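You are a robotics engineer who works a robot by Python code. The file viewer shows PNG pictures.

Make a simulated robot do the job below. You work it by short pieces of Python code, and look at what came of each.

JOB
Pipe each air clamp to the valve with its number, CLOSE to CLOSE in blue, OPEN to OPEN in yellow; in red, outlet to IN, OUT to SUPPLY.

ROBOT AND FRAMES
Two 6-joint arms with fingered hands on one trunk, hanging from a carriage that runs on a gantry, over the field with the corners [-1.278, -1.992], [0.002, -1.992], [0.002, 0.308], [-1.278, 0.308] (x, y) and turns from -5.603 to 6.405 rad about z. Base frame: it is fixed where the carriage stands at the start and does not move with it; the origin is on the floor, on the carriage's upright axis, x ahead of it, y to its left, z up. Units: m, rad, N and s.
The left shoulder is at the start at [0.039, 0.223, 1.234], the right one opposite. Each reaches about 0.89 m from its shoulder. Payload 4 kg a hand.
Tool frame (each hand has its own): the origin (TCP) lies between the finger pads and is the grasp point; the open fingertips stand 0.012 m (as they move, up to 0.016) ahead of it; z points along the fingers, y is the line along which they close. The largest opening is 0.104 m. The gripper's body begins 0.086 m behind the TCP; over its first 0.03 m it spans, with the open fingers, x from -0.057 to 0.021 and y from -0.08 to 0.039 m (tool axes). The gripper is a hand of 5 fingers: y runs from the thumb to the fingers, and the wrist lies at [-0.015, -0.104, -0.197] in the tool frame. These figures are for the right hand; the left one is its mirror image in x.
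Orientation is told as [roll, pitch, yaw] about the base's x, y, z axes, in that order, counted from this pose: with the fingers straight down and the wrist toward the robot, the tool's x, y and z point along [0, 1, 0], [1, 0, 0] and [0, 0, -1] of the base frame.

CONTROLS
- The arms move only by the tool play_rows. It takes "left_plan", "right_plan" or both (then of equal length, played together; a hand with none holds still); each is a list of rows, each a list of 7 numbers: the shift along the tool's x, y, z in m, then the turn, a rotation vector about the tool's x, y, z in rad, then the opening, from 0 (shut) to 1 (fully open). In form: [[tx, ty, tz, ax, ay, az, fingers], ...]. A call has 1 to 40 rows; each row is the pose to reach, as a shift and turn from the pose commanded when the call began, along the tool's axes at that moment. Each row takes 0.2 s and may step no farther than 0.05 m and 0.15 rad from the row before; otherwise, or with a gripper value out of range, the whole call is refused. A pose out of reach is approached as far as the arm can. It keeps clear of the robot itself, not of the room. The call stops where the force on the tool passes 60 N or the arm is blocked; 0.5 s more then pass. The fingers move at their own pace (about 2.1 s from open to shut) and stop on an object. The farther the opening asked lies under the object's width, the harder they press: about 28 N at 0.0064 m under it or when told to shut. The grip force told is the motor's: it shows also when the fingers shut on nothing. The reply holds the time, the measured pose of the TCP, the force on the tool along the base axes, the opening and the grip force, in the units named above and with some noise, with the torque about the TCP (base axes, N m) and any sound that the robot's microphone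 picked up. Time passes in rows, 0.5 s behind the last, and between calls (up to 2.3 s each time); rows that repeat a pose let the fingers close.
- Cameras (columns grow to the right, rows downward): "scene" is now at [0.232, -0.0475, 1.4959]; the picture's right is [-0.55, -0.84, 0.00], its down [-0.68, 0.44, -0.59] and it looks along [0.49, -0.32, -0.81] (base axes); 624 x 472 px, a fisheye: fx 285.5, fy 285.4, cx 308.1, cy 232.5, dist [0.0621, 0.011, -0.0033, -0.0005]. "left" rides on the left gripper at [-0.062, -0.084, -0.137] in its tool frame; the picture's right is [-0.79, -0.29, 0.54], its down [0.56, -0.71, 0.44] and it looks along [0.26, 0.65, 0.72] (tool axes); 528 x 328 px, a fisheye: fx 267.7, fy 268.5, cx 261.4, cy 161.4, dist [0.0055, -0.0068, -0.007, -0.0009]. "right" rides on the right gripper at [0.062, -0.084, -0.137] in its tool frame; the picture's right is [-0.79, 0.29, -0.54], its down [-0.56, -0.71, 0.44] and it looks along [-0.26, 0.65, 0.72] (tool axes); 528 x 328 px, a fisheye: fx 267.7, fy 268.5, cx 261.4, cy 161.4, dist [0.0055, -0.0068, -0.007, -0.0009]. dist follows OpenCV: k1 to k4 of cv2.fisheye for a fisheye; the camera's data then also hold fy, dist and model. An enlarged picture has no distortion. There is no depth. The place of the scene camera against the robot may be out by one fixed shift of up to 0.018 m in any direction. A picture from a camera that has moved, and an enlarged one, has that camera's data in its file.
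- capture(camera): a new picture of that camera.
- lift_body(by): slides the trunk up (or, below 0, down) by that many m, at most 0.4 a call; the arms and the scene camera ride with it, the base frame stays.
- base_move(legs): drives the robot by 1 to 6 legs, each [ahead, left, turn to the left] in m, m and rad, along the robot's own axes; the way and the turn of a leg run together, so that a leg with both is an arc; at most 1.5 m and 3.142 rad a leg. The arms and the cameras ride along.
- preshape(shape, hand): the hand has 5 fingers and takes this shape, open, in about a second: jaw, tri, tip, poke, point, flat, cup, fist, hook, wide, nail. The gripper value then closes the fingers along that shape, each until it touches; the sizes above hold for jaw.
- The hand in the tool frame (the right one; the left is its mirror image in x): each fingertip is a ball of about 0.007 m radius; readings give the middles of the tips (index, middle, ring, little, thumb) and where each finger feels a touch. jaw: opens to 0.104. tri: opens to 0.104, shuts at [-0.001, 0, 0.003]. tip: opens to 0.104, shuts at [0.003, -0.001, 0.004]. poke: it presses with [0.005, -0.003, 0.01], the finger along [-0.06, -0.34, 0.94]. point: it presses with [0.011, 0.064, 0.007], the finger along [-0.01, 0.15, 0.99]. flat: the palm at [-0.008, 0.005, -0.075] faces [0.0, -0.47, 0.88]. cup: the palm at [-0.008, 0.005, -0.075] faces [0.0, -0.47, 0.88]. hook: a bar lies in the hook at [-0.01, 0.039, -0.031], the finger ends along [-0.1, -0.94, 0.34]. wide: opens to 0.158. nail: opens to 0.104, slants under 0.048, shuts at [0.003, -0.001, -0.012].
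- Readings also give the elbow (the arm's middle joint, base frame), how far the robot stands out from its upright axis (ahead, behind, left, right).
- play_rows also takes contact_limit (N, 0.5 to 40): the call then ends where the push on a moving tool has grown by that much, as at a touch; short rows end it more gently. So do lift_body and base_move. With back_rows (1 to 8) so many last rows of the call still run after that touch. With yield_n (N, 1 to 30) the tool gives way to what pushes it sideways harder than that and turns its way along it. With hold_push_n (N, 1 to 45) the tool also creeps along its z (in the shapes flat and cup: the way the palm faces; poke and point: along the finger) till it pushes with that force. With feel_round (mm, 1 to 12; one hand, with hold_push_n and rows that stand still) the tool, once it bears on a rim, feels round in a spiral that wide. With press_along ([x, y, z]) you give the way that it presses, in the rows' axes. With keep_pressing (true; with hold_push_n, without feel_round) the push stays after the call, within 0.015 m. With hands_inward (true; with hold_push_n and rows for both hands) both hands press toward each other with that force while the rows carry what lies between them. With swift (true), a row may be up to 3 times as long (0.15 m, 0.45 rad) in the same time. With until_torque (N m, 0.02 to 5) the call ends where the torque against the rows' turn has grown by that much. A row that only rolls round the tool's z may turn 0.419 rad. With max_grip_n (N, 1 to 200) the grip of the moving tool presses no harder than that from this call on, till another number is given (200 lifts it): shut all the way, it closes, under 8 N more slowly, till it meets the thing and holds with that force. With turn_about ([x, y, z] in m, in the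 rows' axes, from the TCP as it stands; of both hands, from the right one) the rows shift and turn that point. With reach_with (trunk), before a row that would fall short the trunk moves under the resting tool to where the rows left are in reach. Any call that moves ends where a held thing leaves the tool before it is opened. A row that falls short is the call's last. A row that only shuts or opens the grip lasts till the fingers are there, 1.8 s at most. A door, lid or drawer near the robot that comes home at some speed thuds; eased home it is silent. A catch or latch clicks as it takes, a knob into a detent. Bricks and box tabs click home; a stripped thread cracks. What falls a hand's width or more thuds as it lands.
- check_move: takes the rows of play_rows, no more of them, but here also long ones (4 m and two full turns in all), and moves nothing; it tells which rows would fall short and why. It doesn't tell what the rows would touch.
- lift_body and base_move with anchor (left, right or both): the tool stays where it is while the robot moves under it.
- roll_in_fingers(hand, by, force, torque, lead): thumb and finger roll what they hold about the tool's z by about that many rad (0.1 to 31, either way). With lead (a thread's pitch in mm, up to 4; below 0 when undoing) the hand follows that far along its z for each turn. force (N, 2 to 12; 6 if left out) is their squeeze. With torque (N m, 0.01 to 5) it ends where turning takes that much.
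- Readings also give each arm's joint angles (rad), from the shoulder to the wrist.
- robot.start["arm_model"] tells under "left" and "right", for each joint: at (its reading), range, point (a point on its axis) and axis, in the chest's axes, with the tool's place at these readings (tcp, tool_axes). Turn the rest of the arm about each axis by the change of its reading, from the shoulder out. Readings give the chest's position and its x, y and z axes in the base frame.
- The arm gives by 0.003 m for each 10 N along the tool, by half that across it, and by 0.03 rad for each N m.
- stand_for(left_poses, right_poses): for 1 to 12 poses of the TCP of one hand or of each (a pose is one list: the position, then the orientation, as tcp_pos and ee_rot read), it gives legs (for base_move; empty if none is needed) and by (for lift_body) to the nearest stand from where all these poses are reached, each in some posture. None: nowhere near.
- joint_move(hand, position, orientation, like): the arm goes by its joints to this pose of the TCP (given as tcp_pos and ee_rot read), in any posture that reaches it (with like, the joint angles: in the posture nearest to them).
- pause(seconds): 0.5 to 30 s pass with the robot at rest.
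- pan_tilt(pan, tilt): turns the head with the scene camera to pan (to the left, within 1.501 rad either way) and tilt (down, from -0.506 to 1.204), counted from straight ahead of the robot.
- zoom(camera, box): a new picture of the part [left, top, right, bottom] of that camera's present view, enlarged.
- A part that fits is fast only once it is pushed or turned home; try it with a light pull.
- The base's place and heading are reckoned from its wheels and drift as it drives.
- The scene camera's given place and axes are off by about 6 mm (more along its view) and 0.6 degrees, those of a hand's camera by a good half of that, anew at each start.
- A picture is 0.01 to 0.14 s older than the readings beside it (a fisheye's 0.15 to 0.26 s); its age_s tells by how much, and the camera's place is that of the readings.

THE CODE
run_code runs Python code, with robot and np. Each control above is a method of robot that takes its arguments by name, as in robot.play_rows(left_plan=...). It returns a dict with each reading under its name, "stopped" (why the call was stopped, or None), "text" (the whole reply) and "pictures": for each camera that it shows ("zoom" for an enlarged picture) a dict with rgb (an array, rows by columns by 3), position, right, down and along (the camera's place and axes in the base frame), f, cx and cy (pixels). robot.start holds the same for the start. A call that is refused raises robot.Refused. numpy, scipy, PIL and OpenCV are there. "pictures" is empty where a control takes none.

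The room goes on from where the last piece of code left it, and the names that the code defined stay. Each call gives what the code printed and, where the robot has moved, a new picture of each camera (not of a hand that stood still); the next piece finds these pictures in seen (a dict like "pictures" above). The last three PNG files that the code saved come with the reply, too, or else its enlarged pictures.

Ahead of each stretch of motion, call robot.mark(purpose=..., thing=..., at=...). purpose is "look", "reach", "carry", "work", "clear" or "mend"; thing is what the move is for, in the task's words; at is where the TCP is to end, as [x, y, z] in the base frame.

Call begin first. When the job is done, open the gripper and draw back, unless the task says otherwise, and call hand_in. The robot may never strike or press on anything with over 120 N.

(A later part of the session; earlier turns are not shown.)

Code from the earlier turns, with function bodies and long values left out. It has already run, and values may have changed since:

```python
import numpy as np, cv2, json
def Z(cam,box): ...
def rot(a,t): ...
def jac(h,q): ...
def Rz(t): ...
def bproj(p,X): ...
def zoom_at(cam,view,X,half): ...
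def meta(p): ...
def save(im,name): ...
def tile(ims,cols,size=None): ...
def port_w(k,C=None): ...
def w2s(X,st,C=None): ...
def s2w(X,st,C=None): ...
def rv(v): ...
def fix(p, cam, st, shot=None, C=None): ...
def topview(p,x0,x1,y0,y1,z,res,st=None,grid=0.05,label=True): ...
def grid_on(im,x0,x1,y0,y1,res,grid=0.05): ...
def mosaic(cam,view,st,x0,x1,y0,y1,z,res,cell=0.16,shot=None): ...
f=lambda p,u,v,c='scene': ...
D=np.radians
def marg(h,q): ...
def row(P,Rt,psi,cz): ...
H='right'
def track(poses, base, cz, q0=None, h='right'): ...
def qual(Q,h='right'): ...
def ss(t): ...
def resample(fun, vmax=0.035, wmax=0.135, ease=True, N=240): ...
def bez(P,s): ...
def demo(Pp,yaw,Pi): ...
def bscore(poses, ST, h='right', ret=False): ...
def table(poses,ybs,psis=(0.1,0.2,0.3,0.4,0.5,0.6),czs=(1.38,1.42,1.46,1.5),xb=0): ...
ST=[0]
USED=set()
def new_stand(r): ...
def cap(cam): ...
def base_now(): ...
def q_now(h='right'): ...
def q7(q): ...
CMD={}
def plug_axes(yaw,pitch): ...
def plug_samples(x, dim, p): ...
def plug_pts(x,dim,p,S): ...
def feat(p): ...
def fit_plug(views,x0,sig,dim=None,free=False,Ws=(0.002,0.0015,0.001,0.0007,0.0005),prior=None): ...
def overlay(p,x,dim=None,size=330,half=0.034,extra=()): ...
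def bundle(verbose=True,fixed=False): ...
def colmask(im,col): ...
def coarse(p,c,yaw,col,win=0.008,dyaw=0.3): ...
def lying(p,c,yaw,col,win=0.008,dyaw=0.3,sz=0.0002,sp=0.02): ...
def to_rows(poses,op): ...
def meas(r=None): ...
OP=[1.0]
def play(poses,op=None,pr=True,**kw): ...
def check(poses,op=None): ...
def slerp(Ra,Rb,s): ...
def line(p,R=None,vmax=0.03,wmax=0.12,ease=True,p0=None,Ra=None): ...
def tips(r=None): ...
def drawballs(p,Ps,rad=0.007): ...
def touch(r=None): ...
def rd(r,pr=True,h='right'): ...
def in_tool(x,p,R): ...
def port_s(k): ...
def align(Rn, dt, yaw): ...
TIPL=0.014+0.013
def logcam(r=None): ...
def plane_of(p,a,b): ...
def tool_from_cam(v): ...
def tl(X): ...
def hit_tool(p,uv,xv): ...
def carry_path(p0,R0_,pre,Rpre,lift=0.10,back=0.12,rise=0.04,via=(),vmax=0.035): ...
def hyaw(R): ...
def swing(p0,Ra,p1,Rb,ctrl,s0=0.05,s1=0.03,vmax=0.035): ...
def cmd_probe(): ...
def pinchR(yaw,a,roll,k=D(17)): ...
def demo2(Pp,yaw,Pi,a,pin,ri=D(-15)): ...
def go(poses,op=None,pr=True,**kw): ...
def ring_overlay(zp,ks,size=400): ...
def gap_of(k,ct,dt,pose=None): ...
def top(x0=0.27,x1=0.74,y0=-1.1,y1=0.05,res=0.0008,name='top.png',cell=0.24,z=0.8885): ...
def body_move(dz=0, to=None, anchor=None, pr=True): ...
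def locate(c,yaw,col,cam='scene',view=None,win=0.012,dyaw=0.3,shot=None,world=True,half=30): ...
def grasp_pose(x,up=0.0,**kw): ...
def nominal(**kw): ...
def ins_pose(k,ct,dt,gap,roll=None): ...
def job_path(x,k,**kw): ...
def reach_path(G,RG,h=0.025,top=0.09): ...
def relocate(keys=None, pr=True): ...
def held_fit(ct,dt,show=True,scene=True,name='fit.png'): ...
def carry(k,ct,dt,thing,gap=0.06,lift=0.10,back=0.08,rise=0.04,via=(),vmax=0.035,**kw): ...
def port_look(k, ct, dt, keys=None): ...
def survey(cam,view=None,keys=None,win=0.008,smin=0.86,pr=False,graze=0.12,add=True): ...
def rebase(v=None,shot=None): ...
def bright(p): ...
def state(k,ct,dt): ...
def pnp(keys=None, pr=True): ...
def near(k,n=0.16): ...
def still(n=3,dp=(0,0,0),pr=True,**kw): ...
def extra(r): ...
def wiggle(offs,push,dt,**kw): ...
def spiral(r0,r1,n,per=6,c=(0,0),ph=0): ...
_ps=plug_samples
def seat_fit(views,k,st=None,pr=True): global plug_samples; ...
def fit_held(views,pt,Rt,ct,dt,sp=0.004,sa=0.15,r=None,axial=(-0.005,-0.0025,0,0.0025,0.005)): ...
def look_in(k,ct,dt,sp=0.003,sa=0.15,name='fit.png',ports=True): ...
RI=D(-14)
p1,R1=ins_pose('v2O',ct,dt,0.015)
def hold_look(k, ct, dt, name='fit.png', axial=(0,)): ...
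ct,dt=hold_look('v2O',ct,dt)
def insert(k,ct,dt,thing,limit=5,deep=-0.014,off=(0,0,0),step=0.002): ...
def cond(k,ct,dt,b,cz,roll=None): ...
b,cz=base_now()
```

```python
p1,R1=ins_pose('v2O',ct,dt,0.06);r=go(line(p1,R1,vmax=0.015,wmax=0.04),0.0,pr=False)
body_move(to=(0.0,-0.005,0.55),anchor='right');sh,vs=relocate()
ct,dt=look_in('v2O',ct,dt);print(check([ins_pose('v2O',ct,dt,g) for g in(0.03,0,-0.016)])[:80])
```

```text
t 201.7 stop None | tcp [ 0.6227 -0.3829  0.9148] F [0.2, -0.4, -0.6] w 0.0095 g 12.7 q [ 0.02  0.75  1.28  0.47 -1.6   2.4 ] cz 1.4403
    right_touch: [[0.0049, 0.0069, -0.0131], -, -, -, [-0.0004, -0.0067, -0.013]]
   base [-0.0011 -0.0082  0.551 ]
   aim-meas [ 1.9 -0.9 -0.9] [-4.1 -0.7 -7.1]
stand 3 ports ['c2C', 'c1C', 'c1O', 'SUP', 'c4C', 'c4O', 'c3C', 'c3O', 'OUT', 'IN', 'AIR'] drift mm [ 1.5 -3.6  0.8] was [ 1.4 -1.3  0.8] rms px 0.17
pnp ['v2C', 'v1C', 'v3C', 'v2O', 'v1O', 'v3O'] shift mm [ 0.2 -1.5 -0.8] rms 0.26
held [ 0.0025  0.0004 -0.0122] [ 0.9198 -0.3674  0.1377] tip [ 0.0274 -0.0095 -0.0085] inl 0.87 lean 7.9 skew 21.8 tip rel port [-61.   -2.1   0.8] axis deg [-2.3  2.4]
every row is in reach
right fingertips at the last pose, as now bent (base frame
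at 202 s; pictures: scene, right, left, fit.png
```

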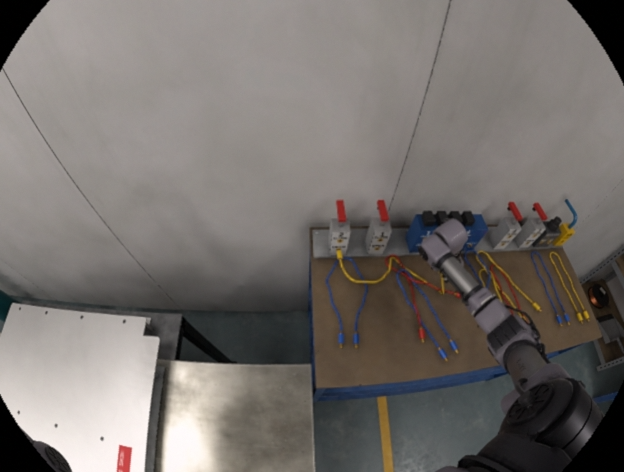

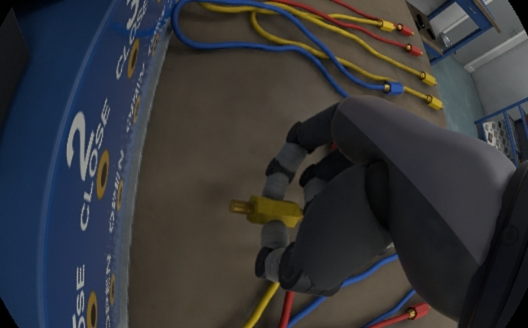

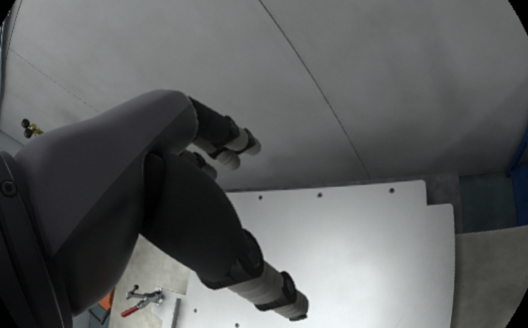

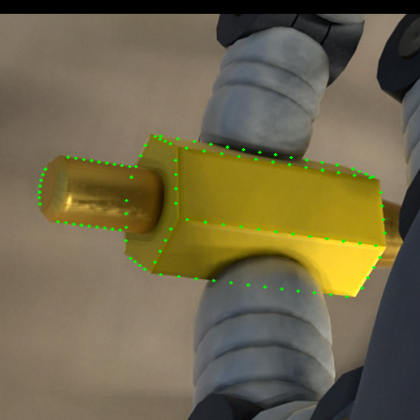

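```python
def with_lean(ct,dt,dl,keep='centre'):
    # the plug's axis leant by dl more about the pinch
    ax=np.cross(dt,[0,0,1.]);ax/=np.linalg.norm(ax);d2=rot(ax,dl)@dt
    return (ct,d2) if keep=='centre' else (ct+TIPL*(dt-d2),d2)
c_,d_=with_lean(ct,dt,D(-1.2));c_,d_=with_lean(c_,d_,D(3.5),'tip');ct,dt=c_,d_
r=insert('v2O',ct,dt,'push the yellow plug into valve 2 OPEN',off=(0,-0.0005,-0.0003),step=0.0015)
F=still(4);touch()
```

```text
t 206.5 stop stopped in row 21 (right hand): the force on the tool changed by as much as was asked; the commanded pose now lies on the row's line, as far along as the tool got | tcp [ 0.6899 -0.3844  0.9117] F [-1.4, -2.7, -0.6] w 0.0093 g 28.0 q [ 0.41  0.65  0.79  0.25 -1.47  2.16] cz 1.4403
    right_touch: [[0.0047, 0.0075, -0.0134], -, -, -, [-0.0005, -0.0057, -0.0134]]
   tip rel port mm: reading [ 3.7 -0.9 -1.5] camera [ 3.6 -0.1 -1.4] torque [0.04, -0.04, -0.02]
move [0. 0. 0.] mean F [-2.17, -2.0, -1.62] grip 27.4 w 0.0093  []
   tips [[0.0067, 0.0108, -0.0133], [-0.0102, -0.0014, -0.0596], [-0.0027, -0.0098, -0.0136]] touch [[0.0046, 0.007, -0.0125], None, None, None, [-0.0012, -0.0056, -0.0128]]
at 207 s; pictures: scene, right
```

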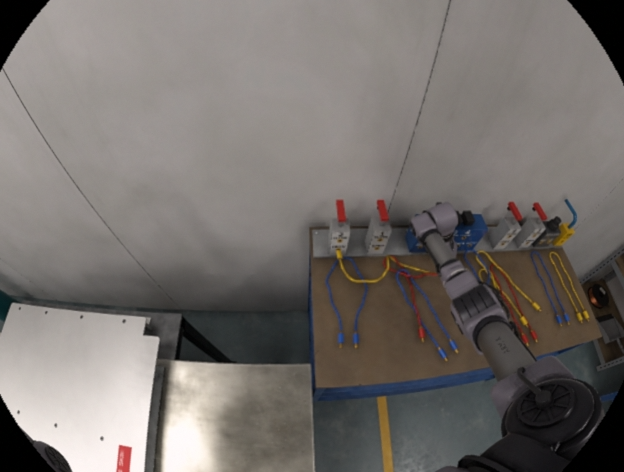

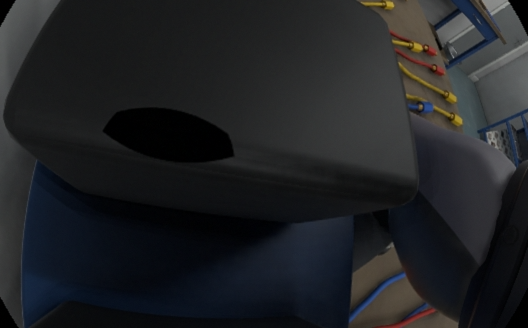

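```python
KL=np.array([0.0006,0.0006])
F=still(3,[0,F[1]*KL[0],F[2]*KL[1]]);state('v2O',ct,dt)
for i in range(3):
    F=still(3,[0.003,F[1]*KL[0],F[2]*KL[1]+0.0003]);state('v2O',ct,dt);touch()
    if F[0]<-12:break
```

```text
move [ 0.  -1.2 -1. ] mean F [-3.15, -1.27, -1.27] grip 28.2 w 0.0093  []
   tip rel port mm: reading [ 3.8 -1.1 -1.9] camera [ 3.7 -0.3 -1.7] torque [0.01, 0.0, -0.02]
move [ 3.  -0.8 -0.5] mean F [-6.11, -0.02, 0.37] grip 27.8 w 0.0091  []
   tip rel port mm: reading [ 4.1 -2.1 -3.3] camera [ 4.8 -2.4 -3.2] torque [-0.01, -0.11, -0.05]
   tips [[0.0067, 0.0108, -0.0133], [-0.0102, -0.0014, -0.0596], [-0.003, -0.0102, -0.0135]] touch [[0.0052, 0.0084, -0.0133], None, None, None, [-0.0013, -0.0061, -0.0141]]
move [ 3.  -0.   0.5] mean F [-9.87, -0.48, 0.31] grip 27.5 w 0.0091  []
   tip rel port mm: reading [ 5.1 -1.6 -4.3] camera [ 6. -2. -2.] torque [-0.03, -0.12, -0.05]
   tips [[0.0067, 0.0108, -0.0133], [-0.0102, -0.0014, -0.0596], [-0.003, -0.0102, -0.0135]] touch [[0.0048, 0.0083, -0.0127], None, None, None, [-0.0015, -0.0064, -0.0142]]
move [ 3.  -0.3  0.5] mean F [-13.09, 1.05, 1.73] grip 27.5 w 0.0091  []
   tip rel port mm: reading [ 6.2 -1.3 -4. ] camera [ 7.  -1.6 -3.2] torque [0.01, -0.17, -0.07]
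   tips [[0.0067, 0.0108, -0.0133], [-0.0102, -0.0014, -0.0596], [-0.0042, -0.0105, -0.0142]] touch [[0.0051, 0.007, -0.0129], None, None, None, [-0.001, -0.0062, -0.0137]]
at 211 s; pictures: scene
```

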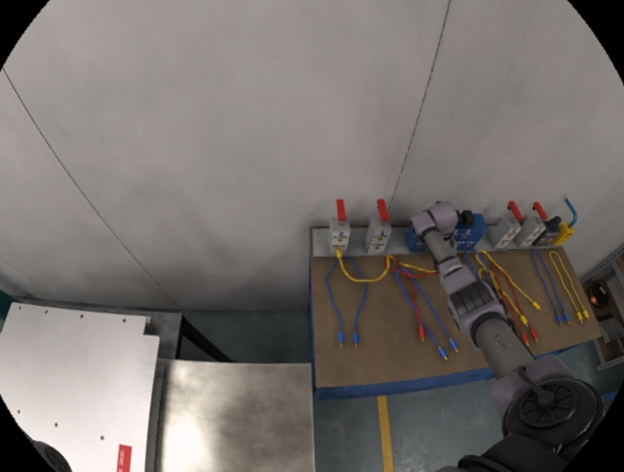

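```python
F=still(2,[-0.005,0,-0.0003],pr=True);state('v2O',ct,dt)
offs=[(0.0008*min(1,i/6)+y,0.0015*min(1,i/6)+z) for i,(y,z) in enumerate(spiral(0.001,0.0028,18,per=6))]
r=wiggle(offs+[(0.0008,0.0015)]*3,6,dt);state('v2O',ct,dt);touch()
```

```text
move [-5.   0.  -0.3] mean F None grip 27.8 w 0.0093  []
   tip rel port mm: reading [ 5.7 -0.9 -3.3] camera [ 5.8 -0.7 -2. ] torque [0.0, -0.09, -0.03]
t 216.0  went mm [-1.   3.4  0. ] F [-6.2, 0.1, -1.3] mean [-6.21, 1.12, -1.42] grip 27.9 w 0.0096 []
   tip rel port mm: reading [ 6.7  0.2 -2.3] camera [ 6.3  0.4 -2. ] torque [-0.02, -0.08, 0.0]
   tips [[0.0068, 0.0109, -0.0137], [-0.0102, -0.0014, -0.0596], [-0.0007, -0.0094, -0.0128]] touch [[0.0061, 0.0066, -0.0133], None, None, None, [0.0006, -0.0061, -0.0138]]
at 216 s; pictures: scene
```

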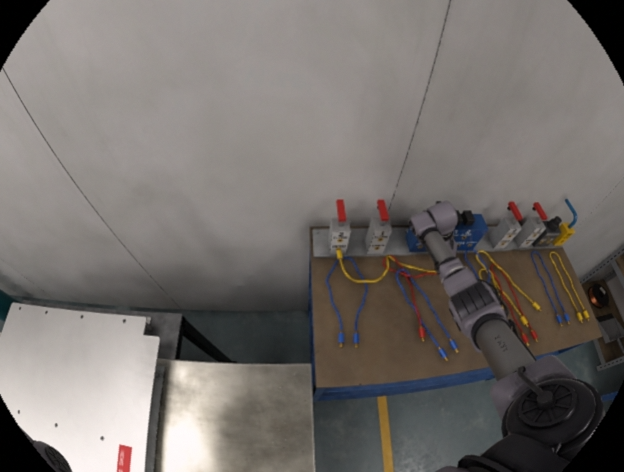

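```python
CEN=np.array([0.0025,0.0004,-0.0122])
def cen_off(k,c):
    X,yw=port_s(k);o=[]
    for p,R in(meas(),tool_from_cam(cap('right'))):o.append(Rz(-yw)@(p+R@c-X)+[TIPL,0,0])
    print('   depth,y,z of plug middle mm',np.round(np.array(o)*1000,1).tolist());return np.mean(o,0)
e=cen_off('v2O',CEN)
pa=CMD['p'].copy();Ra=CMD['R'].copy();C0=pa+Ra@CEN;n=18;poses=[]
for i,(y,z) in enumerate(spiral(0.0012,0.0012,n,per=6)+[(0,0)]*3):
    s=ss((i+1)/10);Rr=rot([0,1,0],D(7)*s)@Rz(D(-1.5)*s)@Ra;poses.append((C0+[0,y-e[1]*s,z-e[2]*s]-Rr@CEN,Rr))
r=play(poses,0.0,pr=False,hold_push_n=6,press_along=[float(a) for a in Ra.T@[1,0,0]]);print(r['stopped'],r['right_ft_force'],r.get('right_mean force'),r['right_torque'],extra(r));touch();e=cen_off('v2O',CEN)
```

```text
depth,y,z of plug middle mm [[6.8, 0.7, -3.9], [6.4, 1.0, -3.6]]
None [-7.8, -0.5, -1.9] [-6.16, -1.25, -2.52] [-0.12, -0.42, 0.03] []
   tips [[0.0064, 0.0105, -0.0131], [-0.0102, -0.0014, -0.0596], [-0.0034, -0.009, -0.014]] touch [[0.0059, 0.0074, -0.0127], None, None, None, [-0.0021, -0.0049, -0.0139]]
   depth,y,z of plug middle mm [[2.2, -2.0, 0.8], [4.1, -1.0, -0.1]]
at 220 s; pictures: scene, right
```

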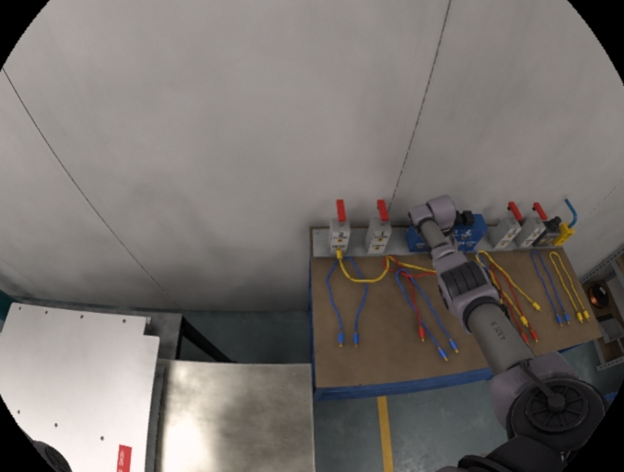

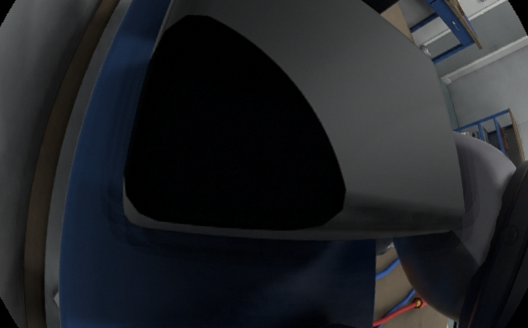

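```python
pa=CMD['p'].copy();Ra=CMD['R'].copy();C0=pa+Ra@CEN;poses=[]
for i,(y,z) in enumerate(spiral(0.0012,0.0012,18,per=6)+[(0,0)]*3):
    s=ss((i+1)/10);Rr=rot([0,1,0],D(-16)*s)@Rz(D(2.5)*s)@Ra;poses.append((C0+[0,y+0.001*s,z-0.0003*s]-Rr@CEN,Rr))
r=play(poses,0.0,pr=False,hold_push_n=6,press_along=[float(a) for a in Ra.T@[1,0,0]]);print(r['stopped'],r['right_ft_force'],r.get('right_mean force'),r['right_torque'],extra(r));touch();e=cen_off('v2O',CEN)
```

```text
None [-3.7, -4.5, -6.2] [-4.16, -4.49, -6.35] [0.05, 0.09, -0.14] []
   tips [[0.0064, 0.0105, -0.0131], [-0.0102, -0.0014, -0.0596], [-0.0034, -0.009, -0.014]] touch [[0.0065, 0.0082, -0.0116], None, None, None, [-0.0021, -0.0048, -0.0142]]
   depth,y,z of plug middle mm [[4.1, -1.4, -1.7], [4.3, -1.5, 0.7]]
at 225 s; pictures: scene, right
```

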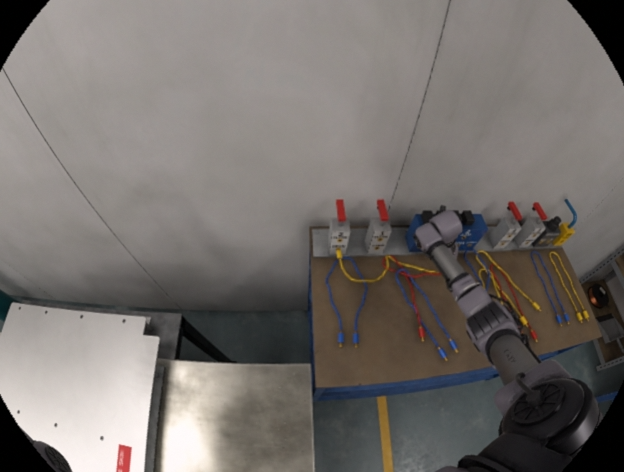

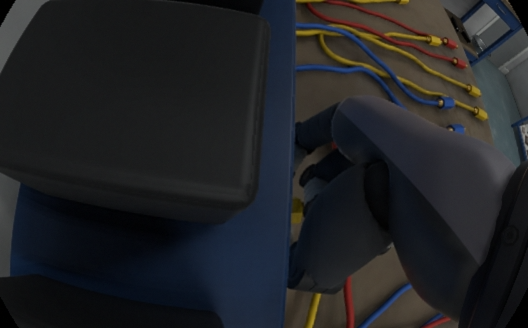

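```python
pa=CMD['p'].copy();Ra=CMD['R'].copy();C0=pa+Ra@CEN;poses=[]
for i,(y,z) in enumerate(spiral(0.002,0.002,18,per=6)+[(0,0)]*3):
    s=ss((i+1)/6);Rr=rot([0,1,0],D(8)*s)@Rz(D(-1.5)*s)@Ra;poses.append((C0+[0,y+0.0005*s,z-0.003*s]-Rr@CEN,Rr))
r=play(poses,0.0,pr=False,hold_push_n=6,press_along=[float(a) for a in Ra.T@[1,0,0]]);print(r['stopped'],r['right_ft_force'],r.get('right_mean force'),r['right_torque'],extra(r));touch();e=cen_off('v2O',CEN)
```

```text
None [-7.4, -1.8, -0.6] [-5.8, -2.73, -2.17] [0.03, -0.09, -0.13] []
   tips [[0.0064, 0.0105, -0.0131], [-0.0102, -0.0014, -0.0596], [-0.005, -0.0087, -0.0145]] touch [[0.006, 0.0083, -0.0128], None, None, None, [-0.0019, -0.0048, -0.0132]]
   depth,y,z of plug middle mm [[7.6, -1.0, -3.3], [7.9, 0.4, -3.4]]
at 229 s; pictures: scene, right
```

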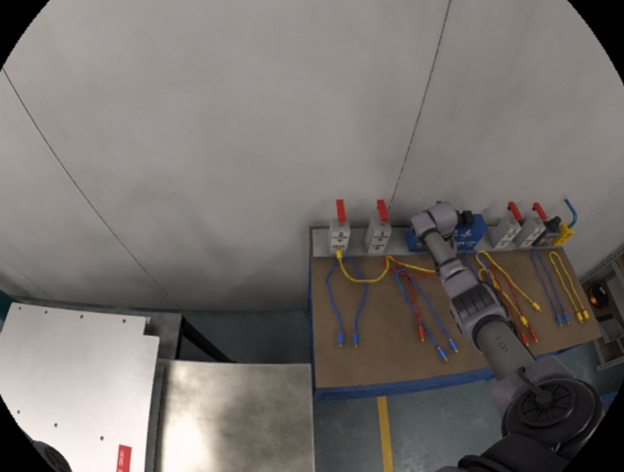

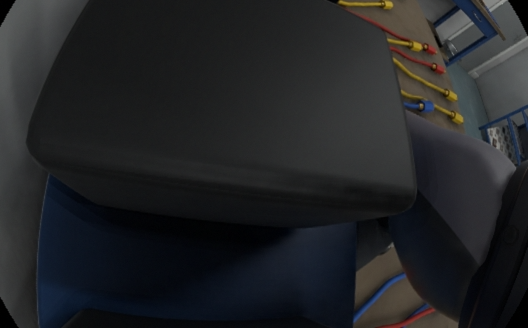

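```python
def release(k,thing,dp=(0,0,0),to=(-0.075,0,0.045),dyaw=D(12),op=0.22):
    p0=CMD['p']+np.array(dp);Rn=CMD['R'].copy();robot.mark(purpose='clear',thing=thing,at=(p0+to).tolist())
    poses=[(p0,Rn),(p0+[0,0,0.0015],Rn)]+swing(p0+[0,0,0.0015],Rn,p0+to,Rz(dyaw)@Rn,[p0+[-0.004,0,0.035]],0.4,0.0,vmax=0.018)
    r=go(poses,op);logcam();USED.add(k);return r
def seat_look(k,name='fit.png'):
    sh,vr=pnp(near(k));rebase(vr,sh);st=ST[0];X,yw=port_s(k)
    z=fix(zoom_at('right',fix(vr,'right',st,sh),X+[-0.015,0,0.0],40),'right',st,sh);xs=seat_fit([z],k)
    save(overlay(bright(z),xs,size=520,half=0.03,extra=[X]),name);return xs
r=release('v2O','yellow plug in valve 2 OPEN',dp=(-0.001,-0.001,-0.0005))
xs=seat_look('v2O')
```

```text
t 231.6 stop None | tcp [ 0.6208 -0.3852  0.959 ] F [-0.4, 0.2, -0.7] w 0.0229 g 0.1 q [-0.14  0.91  1.52  0.58 -1.57  2.34] cz 1.4404
   off aim mm [2.8 0.9 2.9] mrad [ 4.  -5.7 10.2]
pnp ['v1C', 'v2C', 'v3C', 'v1O', 'v4C', 'v3O', 'v4O'] shift mm [ 1.1 -1.8  1.6] rms 0.35
seat v2O gap mm 6.8 yz [-0.8 -1.8] yaw,pitch deg [1.9 4.5] [0.88]
at 232 s; pictures: scene, right, fit.png
```

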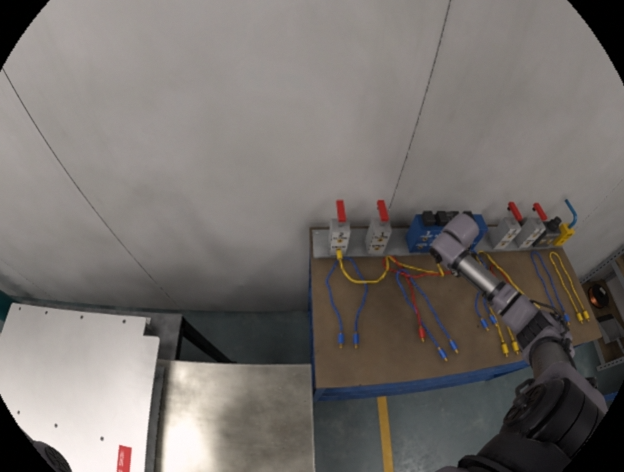

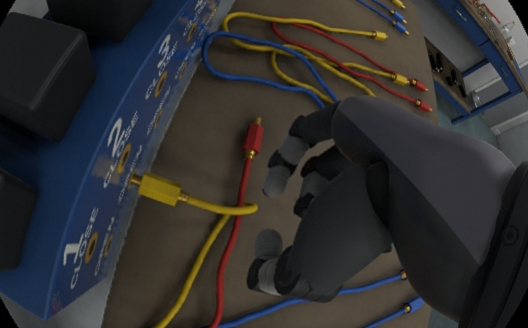

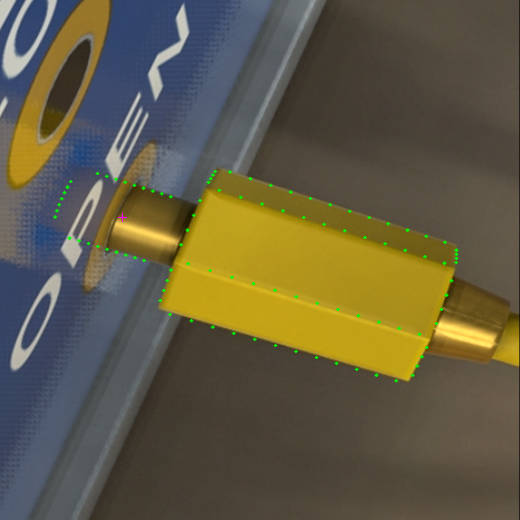

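```python
GR=dict(a=D(22),k=D(16),roll=D(1.5),pin=np.array([0.0035,-0.0012,-0.0127]),back=0.007,up=-0.0007)
def regrip_pose(x,roll=None,a=None,back=None,up=-0.0007):
    a=GR['a'] if a is None else a;d,l,u=plug_axes(x[3],x[4]);R=rot(l,-x[4])@pinchR(x[3],a,RI if roll is None else roll,GR['k'])
    return x[:3]-d*(GR['back'] if back is None else back)+u*up-R@GR['pin'],R
G,RG=regrip_pose(xs);robot.mark(purpose='mend',thing='yellow plug in valve 2 OPEN, grip it anew to press it home',at=G.tolist())
pa=CMD['p'].copy();Ra=CMD['R'].copy();upv=RG@np.array([0,0,-1.]);upv=np.array([0,upv[1],upv[2]])
poses=resample(lambda s:(bez([pa,G+upv*0.045,G+upv*0.025,G],s),slerp(Ra,RG,ss(min(1,1.6*s)))),0.012,0.08)
print(check([(G+[0.01,0,0],RG)])[:50]);r=go(poses,0.23);touch()
ct,dt=in_tool(xs,G,RG);print(ct,dt)
vr=cap('right');pt,Rt=tool_from_cam(vr);z=fix(Z('right',[222,170,307,255]),'right',ST[0])
x,_,inl=fit_plug([z],np.r_[pt+Rt@ct,xs[3:]],np.r_[.002,.002,.0007,.01,.01,.3]);print(in_tool(x,pt,Rt),inl)
save(overlay(bright(z),x,size=450,half=0.028),'fit.png')
```

```text
every row is in reach
right fingertips at the last
t 233.8 stop None | tcp [ 0.6872 -0.3837  0.9095] F [-0.3, 0.0, -0.3] w 0.0239 g 0.1 q [ 0.03  0.72  1.21  0.29 -1.24  2.41] cz 1.4404
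   off aim mm [-0.5  2.2 -1.4] mrad [-2.  -1.8 -2. ]
   tips [[0.008, 0.0187, -0.0122], [-0.01, -0.0035, -0.0473], [-0.0003, -0.0197, -0.0134]] touch None
[ 0.0099 -0.0032 -0.0107] [ 0.8913 -0.2556  0.3746]
(array([ 0.0095, -0.0035, -0.0089]), array([ 0.8914, -0.2503,  0.3777])) [0.6238532110091743]
at 234 s; pictures: scene, right, fit.png
```

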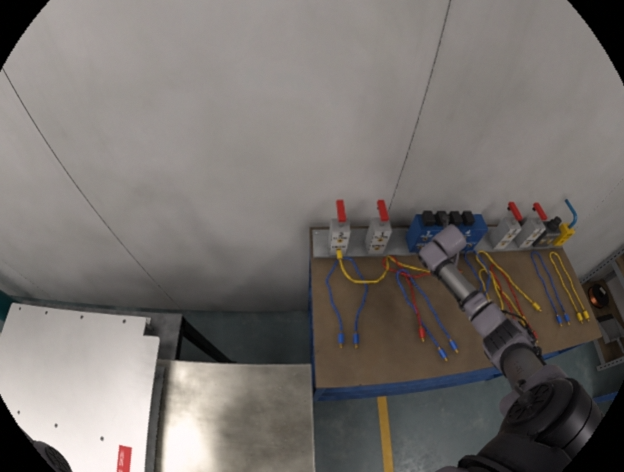

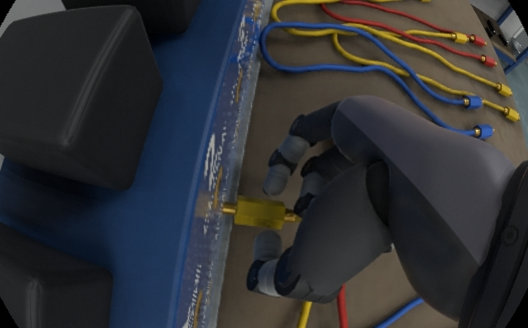

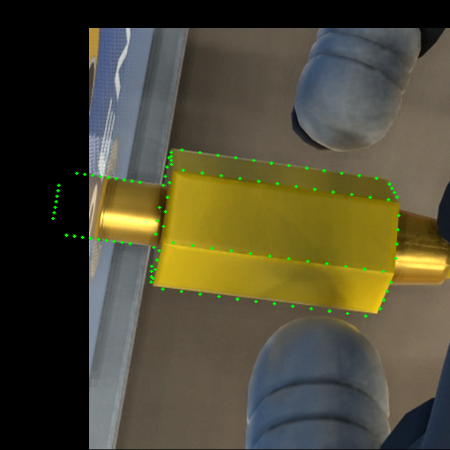

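```python
CMD['p']=CMD['p'].copy();F=still(2,RG@np.array([0,0,0.0012]),pr=False)
OP[0]=0.0;F=still(4);touch()
def plug_now(k,ct,dt,name='fit.png'):
    # plug and port seen together, hand camera
    vr=cap('right');pt,Rt=tool_from_cam(vr);st=ST[0];z=fix(Z('right',[205,160,305,260]),'right',st)
    global plug_samples
    def ps(x,dim,p):
        S=_ps(x,dim,p);return S[S[:,0]<2]
    plug_samples=ps
    try:x,inl=fit_held([z],pt,Rt,ct,dt,sp=0.0015,sa=0.06,axial=(-0.002,0.002))
    finally:plug_samples=_ps
    c,d=in_tool(x,pt,Rt);print('   in hand',c,'lean %.1f skew %.1f'%(np.degrees(np.arcsin(d[2])),np.degrees(np.arctan2(-d[1],d[0]))),'inl %.2f'%inl[0],'tip rel port',gap_of(k,c,d,(pt,Rt)),'axis deg',np.round(np.degrees([x[3]-port_s(k)[1],x[4]]),1))
    if name:save(overlay(bright(z),x,size=450,half=0.03,extra=[port_s(k)[0]]),name)
    return c,d
ct,dt=plug_now('v2O',ct,dt)
```

```text
move [0. 0. 0.] mean F [0.44, -1.06, 0.16] grip 28.0 w 0.0097  []
   tips [[0.0067, 0.0098, -0.0121], [-0.0097, -0.0039, -0.0563], [-0.0011, -0.0115, -0.0141]] touch [[0.0063, 0.0071, -0.0112], None, None, None, [0.0006, -0.0081, -0.0152]]
   in hand [ 0.0092 -0.003  -0.0117] lean 25.9 skew 15.8 inl 0.83 tip rel port [ 3.6  1.8 -3.4] axis deg [2.4 0.7]
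at 236 s; pictures: scene, right, fit.png
```

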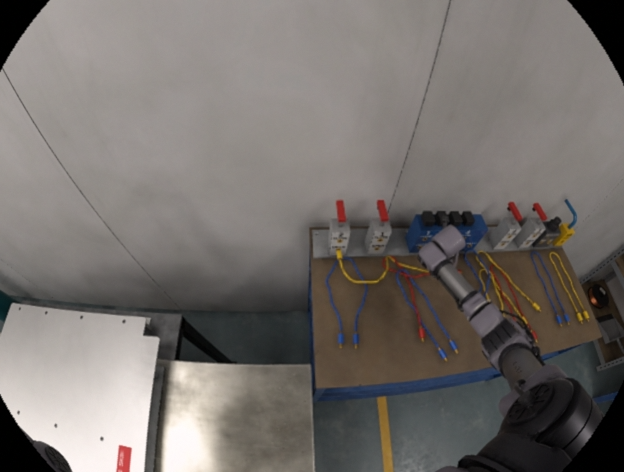

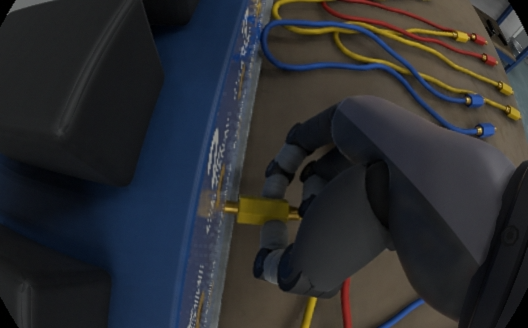

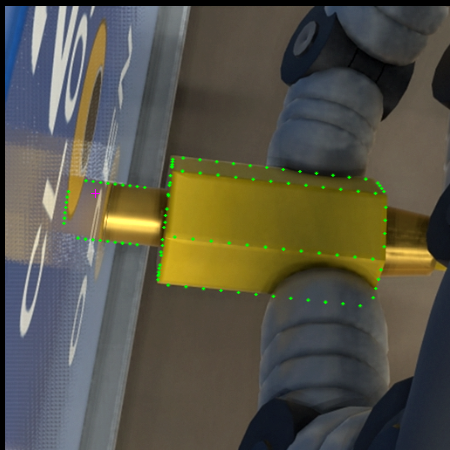

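```python
def tilt_rows(pivot_t,dpitch,dyaw,n,wig=0.0,hold=3):
    # turn the held plug about a point (tool frame); dpitch>0 lifts the nose
    pa=CMD['p'].copy();Ra=CMD['R'].copy();C0=pa+Ra@pivot_t;poses=[]
    for i in range(n+hold):
        s=ss((i+1)/min(n,4));w=wig*(i<n)*min(1,(i+1)/3);ph=2*np.pi*(i+1)/6
        Rr=rot([0,1,0],-(dpitch*s+w*np.sin(ph)))@Rz(dyaw*s+w*np.cos(ph))@Ra;poses.append((C0-Rr@pivot_t,Rr))
    return poses
def push(poses,n,**kw):
    pa=CMD['p'].copy();Ra=CMD['R'].copy()
    r=play(poses,0.0,pr=False,hold_push_n=n,press_along=[float(a) for a in Ra.T@[1,0,0]],**kw)
    print('t',r['time'],r['stopped'] or '','went',np.round((CMD['p']-pa)*1000,1),'F',r['right_ft_force'],'mean',r.get('right_mean force'),'T',r['right_torque'],'grip',r['right_grip_force'],extra(r));return r
piv=ct+dt*(TIPL-0.003)
r=push(tilt_rows(piv,D(-2.5),D(-2),4,0,4),5);touch();ct,dt=plug_now('v2O',ct,dt)
```

```text
t 237.8  went [-1.5 -0.3 -1.4] F [-4.8, -2.7, -0.8] mean [-4.94, -2.78, -0.28] T [0.06, -0.02, -0.05] grip 28.1 []
   tips [[0.0067, 0.0098, -0.0121], [-0.0106, -0.0015, -0.0578], [-0.0018, -0.0112, -0.0139]] touch [[0.0054, 0.0072, -0.0118], None, None, None, [-0.0003, -0.0074, -0.0154]]
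   in hand [ 0.008  -0.0024 -0.0116] lean 26.1 skew 17.7 inl 0.81 tip rel port [ 5.   0.1 -4.5] axis deg [ 2.1 -1.3]
at 238 s; pictures: scene, fit.png
```

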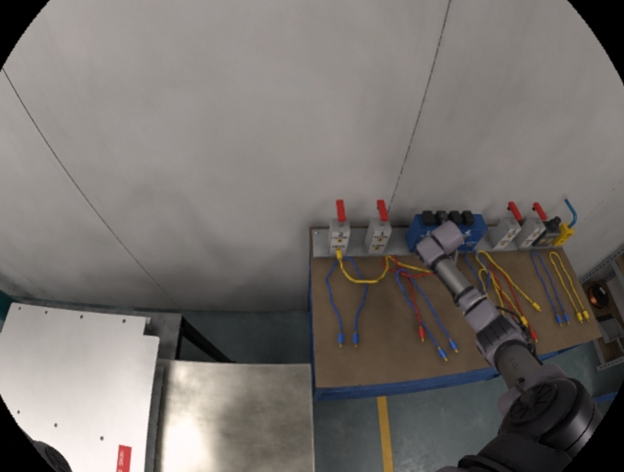

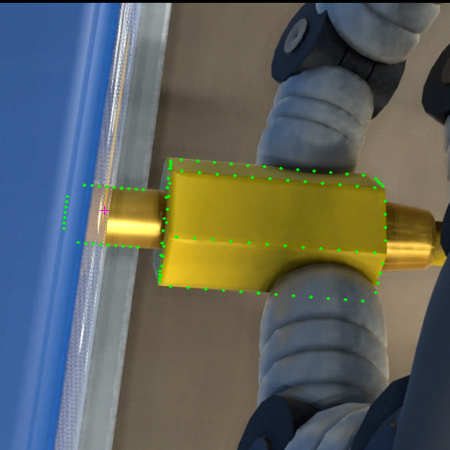

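```python
ims=[]
def snap():
    z=Z('right',[205,175,295,255]);ims.append(cv2.resize(np.clip(bright(z)['rgb']*1.4,0,255).astype(np.uint8),(400,400),interpolation=cv2.INTER_AREA))
F=still(3,[0,-0.0014,0]);snap()
for i in range(3):
    F=still(3,[0.004,F[1]*0.0005+0.0002,F[2]*0.0005+0.0008]);snap();touch()
    if F[0]<-22:break
save(tile(ims,4),'fit.png')
```

```text
move [ 0.  -1.4  0. ] mean F [-5.05, -1.92, 0.29] grip 27.9 w 0.0091  []
move [ 4.  -0.8  0.9] mean F [-9.99, -0.17, -0.09] grip 28.0 w 0.0092  []
   tips [[0.0067, 0.0098, -0.0121], [-0.0106, -0.0015, -0.0578], [-0.0018, -0.0106, -0.0153]] touch [[0.0049, 0.0073, -0.0123], None, None, None, [-0.0012, -0.0069, -0.0153]]
move [4.  0.1 0.8] mean F [-15.76, -0.13, 1.58] grip 27.5 w 0.0092  []
   tips [[0.0067, 0.0098, -0.0121], [-0.0106, -0.0015, -0.0578], [-0.0039, -0.011, -0.0154]] touch [[0.0053, 0.0074, -0.0123], None, None, None, [-0.0026, -0.0072, -0.0153]]
move [4.  0.1 1.6] mean F [-19.09, -1.0, -0.07] grip 28.7 w 0.009  []
   tips [[0.0067, 0.0098, -0.0121], [-0.0106, -0.0015, -0.0578], [-0.0045, -0.0101, -0.0147]] touch [[0.0046, 0.0058, -0.0115], None, None, None, [-0.0042, -0.0054, -0.0156]]
at 242 s; pictures: scene, right, fit.png
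```

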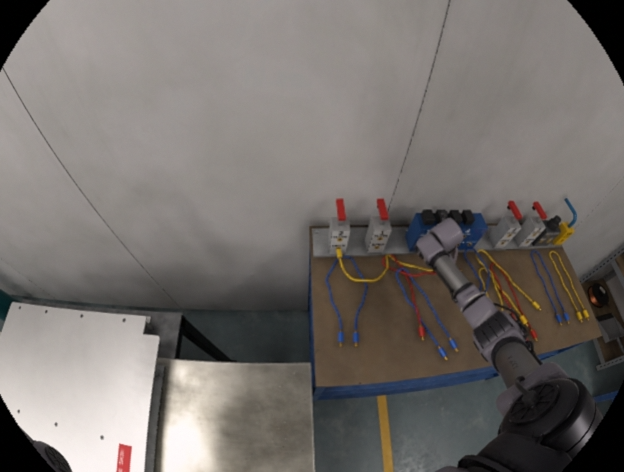

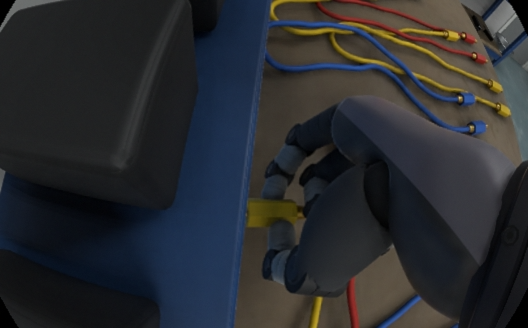

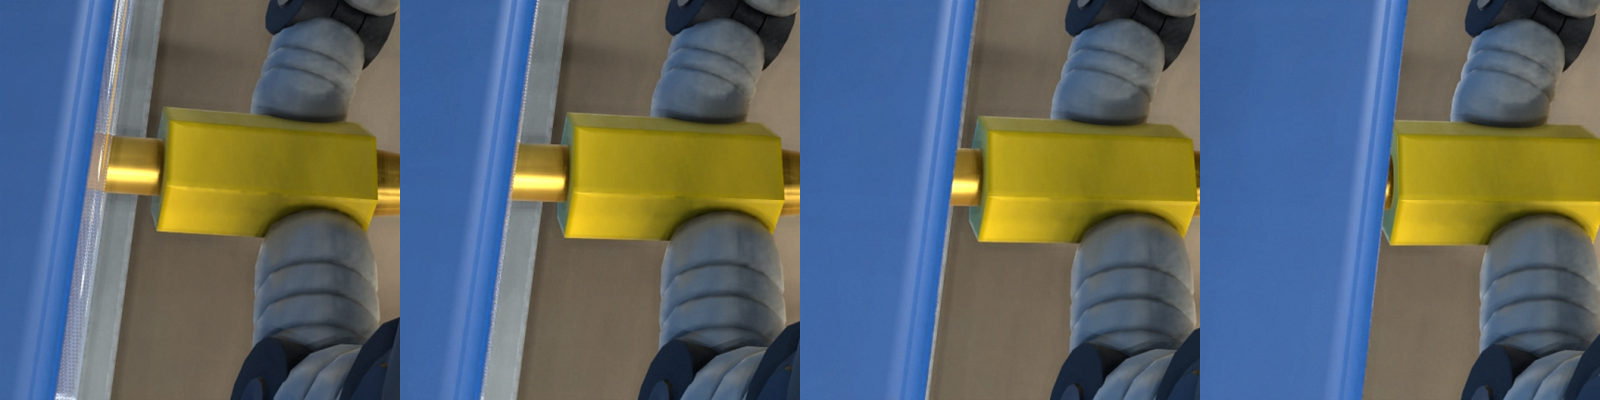

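```python
ims=[]
F=still(3,[-0.011,0.0003,-0.0025]);snap();ct,dt=plug_now('v2O',ct,dt,None)
F=still(3,[-0.0025,F[1]*0.0005,F[2]*0.0005]);snap()
F=still(3,[-0.002,F[1]*0.0005,F[2]*0.0005]);snap();touch()
save(tile(ims,3),'fit.png')
```

```text
move [-11.    0.3  -2.5] mean F [-2.55, -2.18, -0.35] grip 28.1 w 0.0078  []
   in hand [ 0.0056 -0.0019 -0.0118] lean 28.0 skew 19.2 inl 0.74 tip rel port [ 4.9  0.9 -4.7] axis deg [ 3.8 -2.8]
move [-2.5 -1.1 -0.2] mean F [1.53, -1.36, 0.42] grip 27.8 w 0.0078  []
move [-2.  -0.7  0.2] mean F [3.86, 0.12, -0.05] grip 27.9 w 0.0078  []
   tips [[0.0067, 0.0098, -0.0121], [-0.0106, -0.0015, -0.0578], [-0.0023, -0.0108, -0.0135]] touch [[0.0049, 0.0071, -0.0124], None, None, None, [-0.0011, -0.0069, -0.0147]]
at 245 s; pictures: scene, right, fit.png
```

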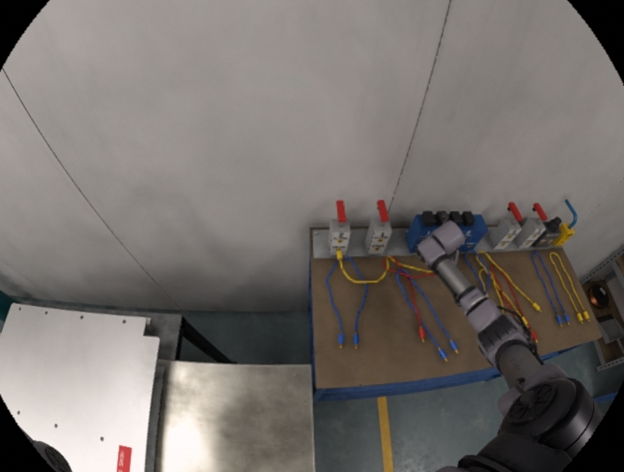

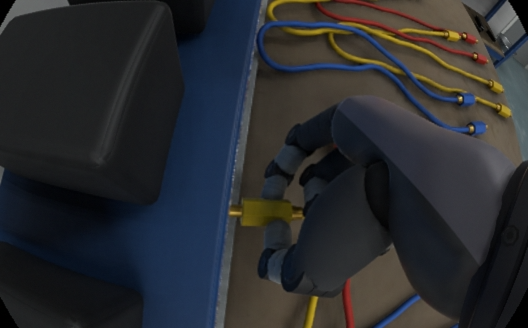

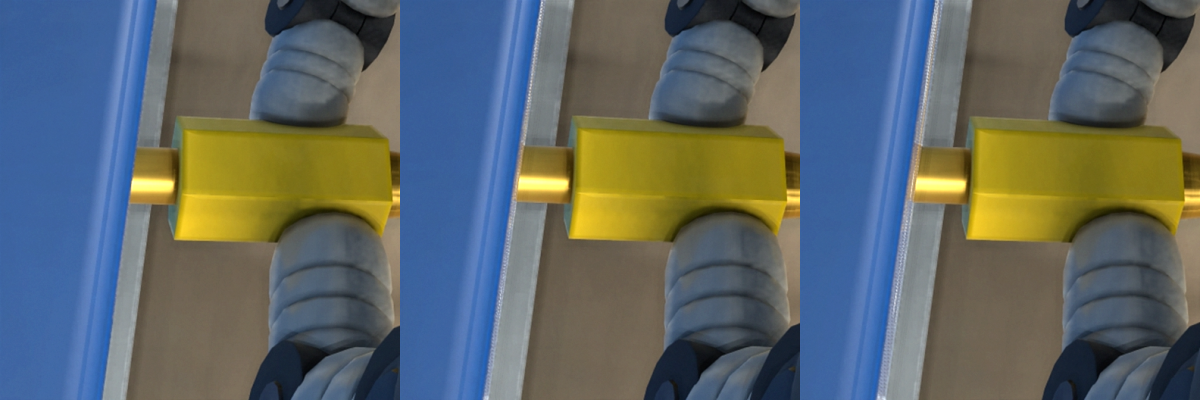

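```python
ims=[];piv=ct+dt*(TIPL-0.003)
r=push(tilt_rows(piv,D(-2),D(-4),4,0,3),6);snap();state('v2O',ct,dt)
r=push(tilt_rows(piv,D(-2),D(-3),4,0,3),6);snap();state('v2O',ct,dt);touch()
save(tile(ims,2),'fit.png')
```

```text
t 246.9  went [7.3 3.1 1.5] F [-6.7, -1.2, 0.4] mean [-6.1, -0.33, 0.59] T [0.0, -0.06, -0.02] grip 27.7 []
   tip rel port mm: reading [ 5.  -1.  -5.4] camera [ 4.2 -0.6 -5.9] torque [0.0, -0.06, -0.02]
t 248.5  went [-0.2  1.  -1.3] F [-5.7, -2.0, -1.5] mean [-6.02, -2.02, -0.8] T [0.02, -0.08, -0.04] grip 28.0 []
   tip rel port mm: reading [ 5.  -1.5 -7.7] camera [ 4.7 -1.5 -5.7] torque [0.02, -0.08, -0.04]
   tips [[0.0067, 0.0098, -0.0121], [-0.0106, -0.0015, -0.0578], [-0.005, -0.01, -0.0149]] touch [[0.005, 0.0066, -0.0119], None, None, None, [-0.0023, -0.0065, -0.0144]]
at 249 s; pictures: scene, right, fit.png
```

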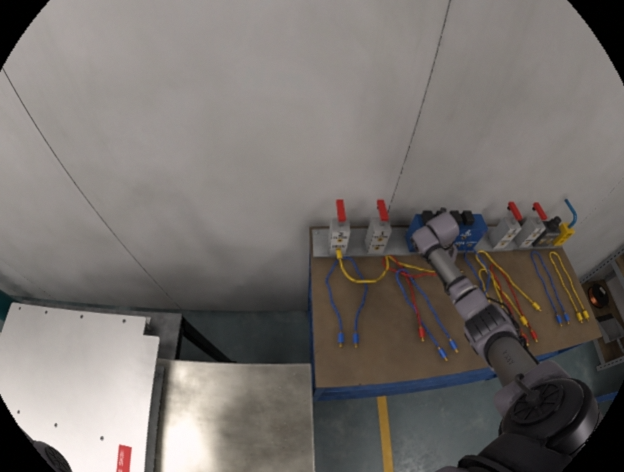

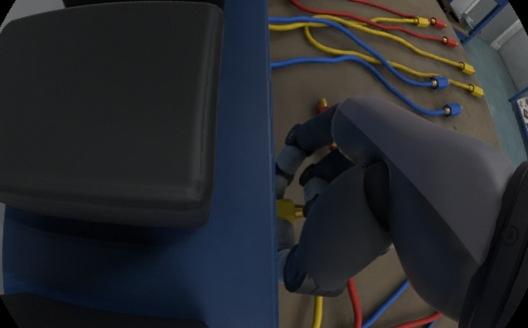

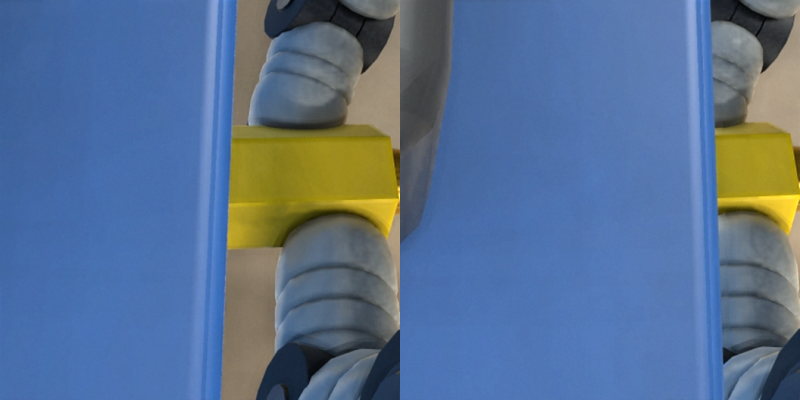

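```python
ims=[];piv=ct+dt*(TIPL-0.003)
poses=[(p-np.array([0.004*min(1,(i+1)/4),0,0]),R) for i,(p,R) in enumerate(tilt_rows(piv,D(5),D(7),4,0,3))]
r=play(poses,0.0,pr=False);print(r['right_mean force']);snap()
for dp in([0,0.0045,0],[0,-0.002,0.004],[0,-0.0025,-0.004]):
    F=still(3,dp);snap();state('v2O',ct,dt)
save(tile(ims,4),'fit.png')
```

```text
[-0.43, 1.27, 0.29]
move [0.  4.5 0. ] mean F [0.0, -3.64, -0.05] grip 27.3 w 0.0066  []
   tip rel port mm: reading [ 3.5  2.  -4. ] camera [ 4.1  2.5 -4.6] torque [0.08, 0.02, -0.07]
move [ 0. -2.  4.] mean F [0.6, -2.73, -3.52] grip 28.5 w 0.0061  []
   tip rel port mm: reading [ 2.7  0.8 -2.4] camera [ 3.6  1.4 -3.6] torque [0.02, 0.05, -0.13]
move [ 0.  -2.5 -4. ] mean F [-0.55, -0.44, 1.45] grip 27.9 w 0.006  []
   tip rel port mm: reading [ 4.5  0.8 -4.7] camera [ 3.5  0.  -3.3] torque [-0.03, -0.01, -0.06]
at 253 s; pictures: scene, right, fit.png
```

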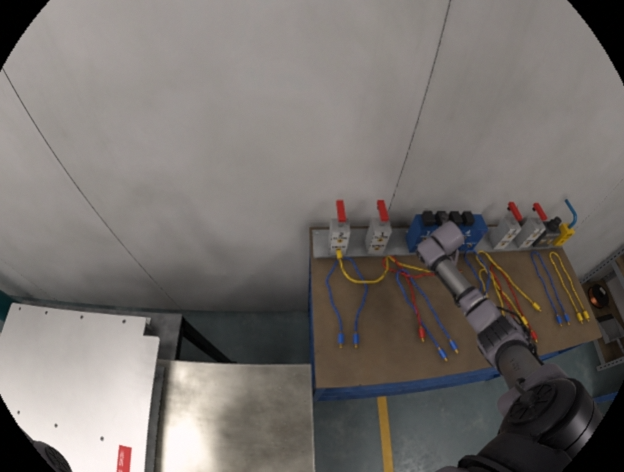

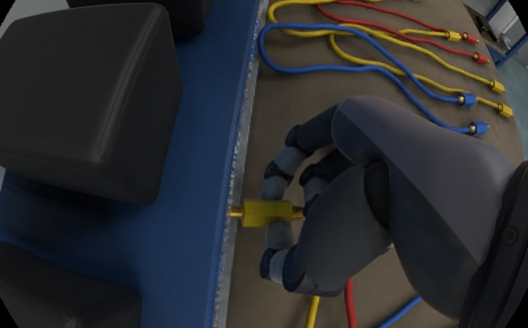

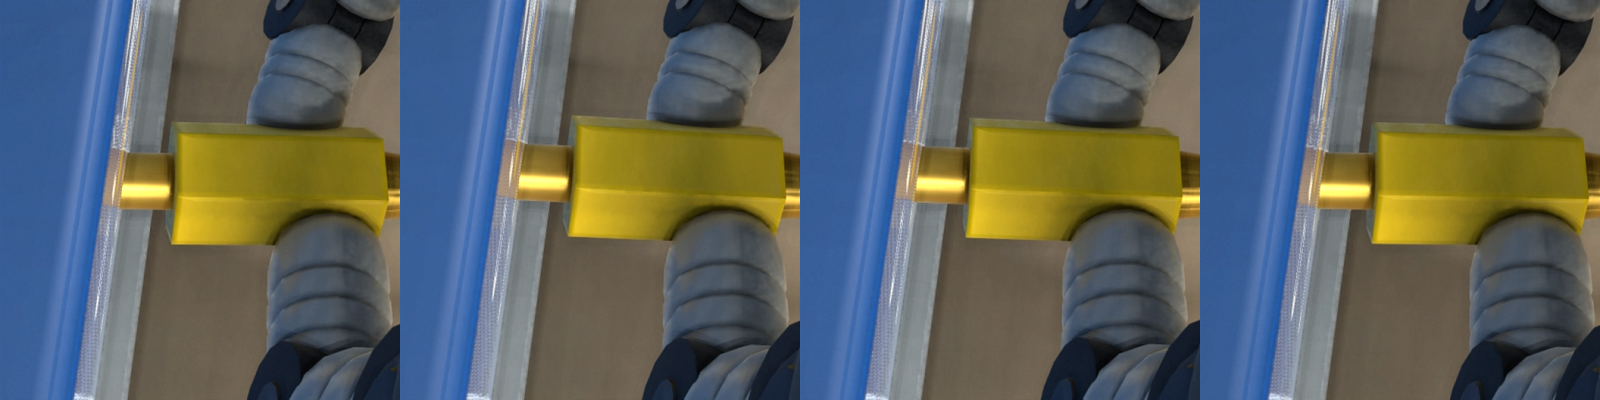

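```python
r=release('v2O','yellow plug in valve 2 OPEN',dp=(0,0,0.0005),to=(-0.07,0,0.055))
xs=seat_look('v2O')
top(0.27,0.74,-1.1,0.05,0.0008)
```

```text
t 256.2 stop None | tcp [ 0.6204 -0.3881  0.9666] F [0.2, 0.0, 0.2] w 0.0237 g 0.0 q [-0.51  1.1   1.71  0.55 -1.17  2.68] cz 1.4415
   off aim mm [3.5 0.2 3.8] mrad [-1.8 -6.5  4.8]
pnp ['v1C', 'v2C', 'v3C', 'v4C', 'v1O', 'v3O', 'v4O', 'SUP'] shift mm [ 2.4 -1.7 -0.3] rms 0.48
seat v2O gap mm 5.9 yz [-2.4 -2.8] yaw,pitch deg [6.  8.1] [0.85]
at 256 s; pictures: scene, right, fit.png, top.png
```

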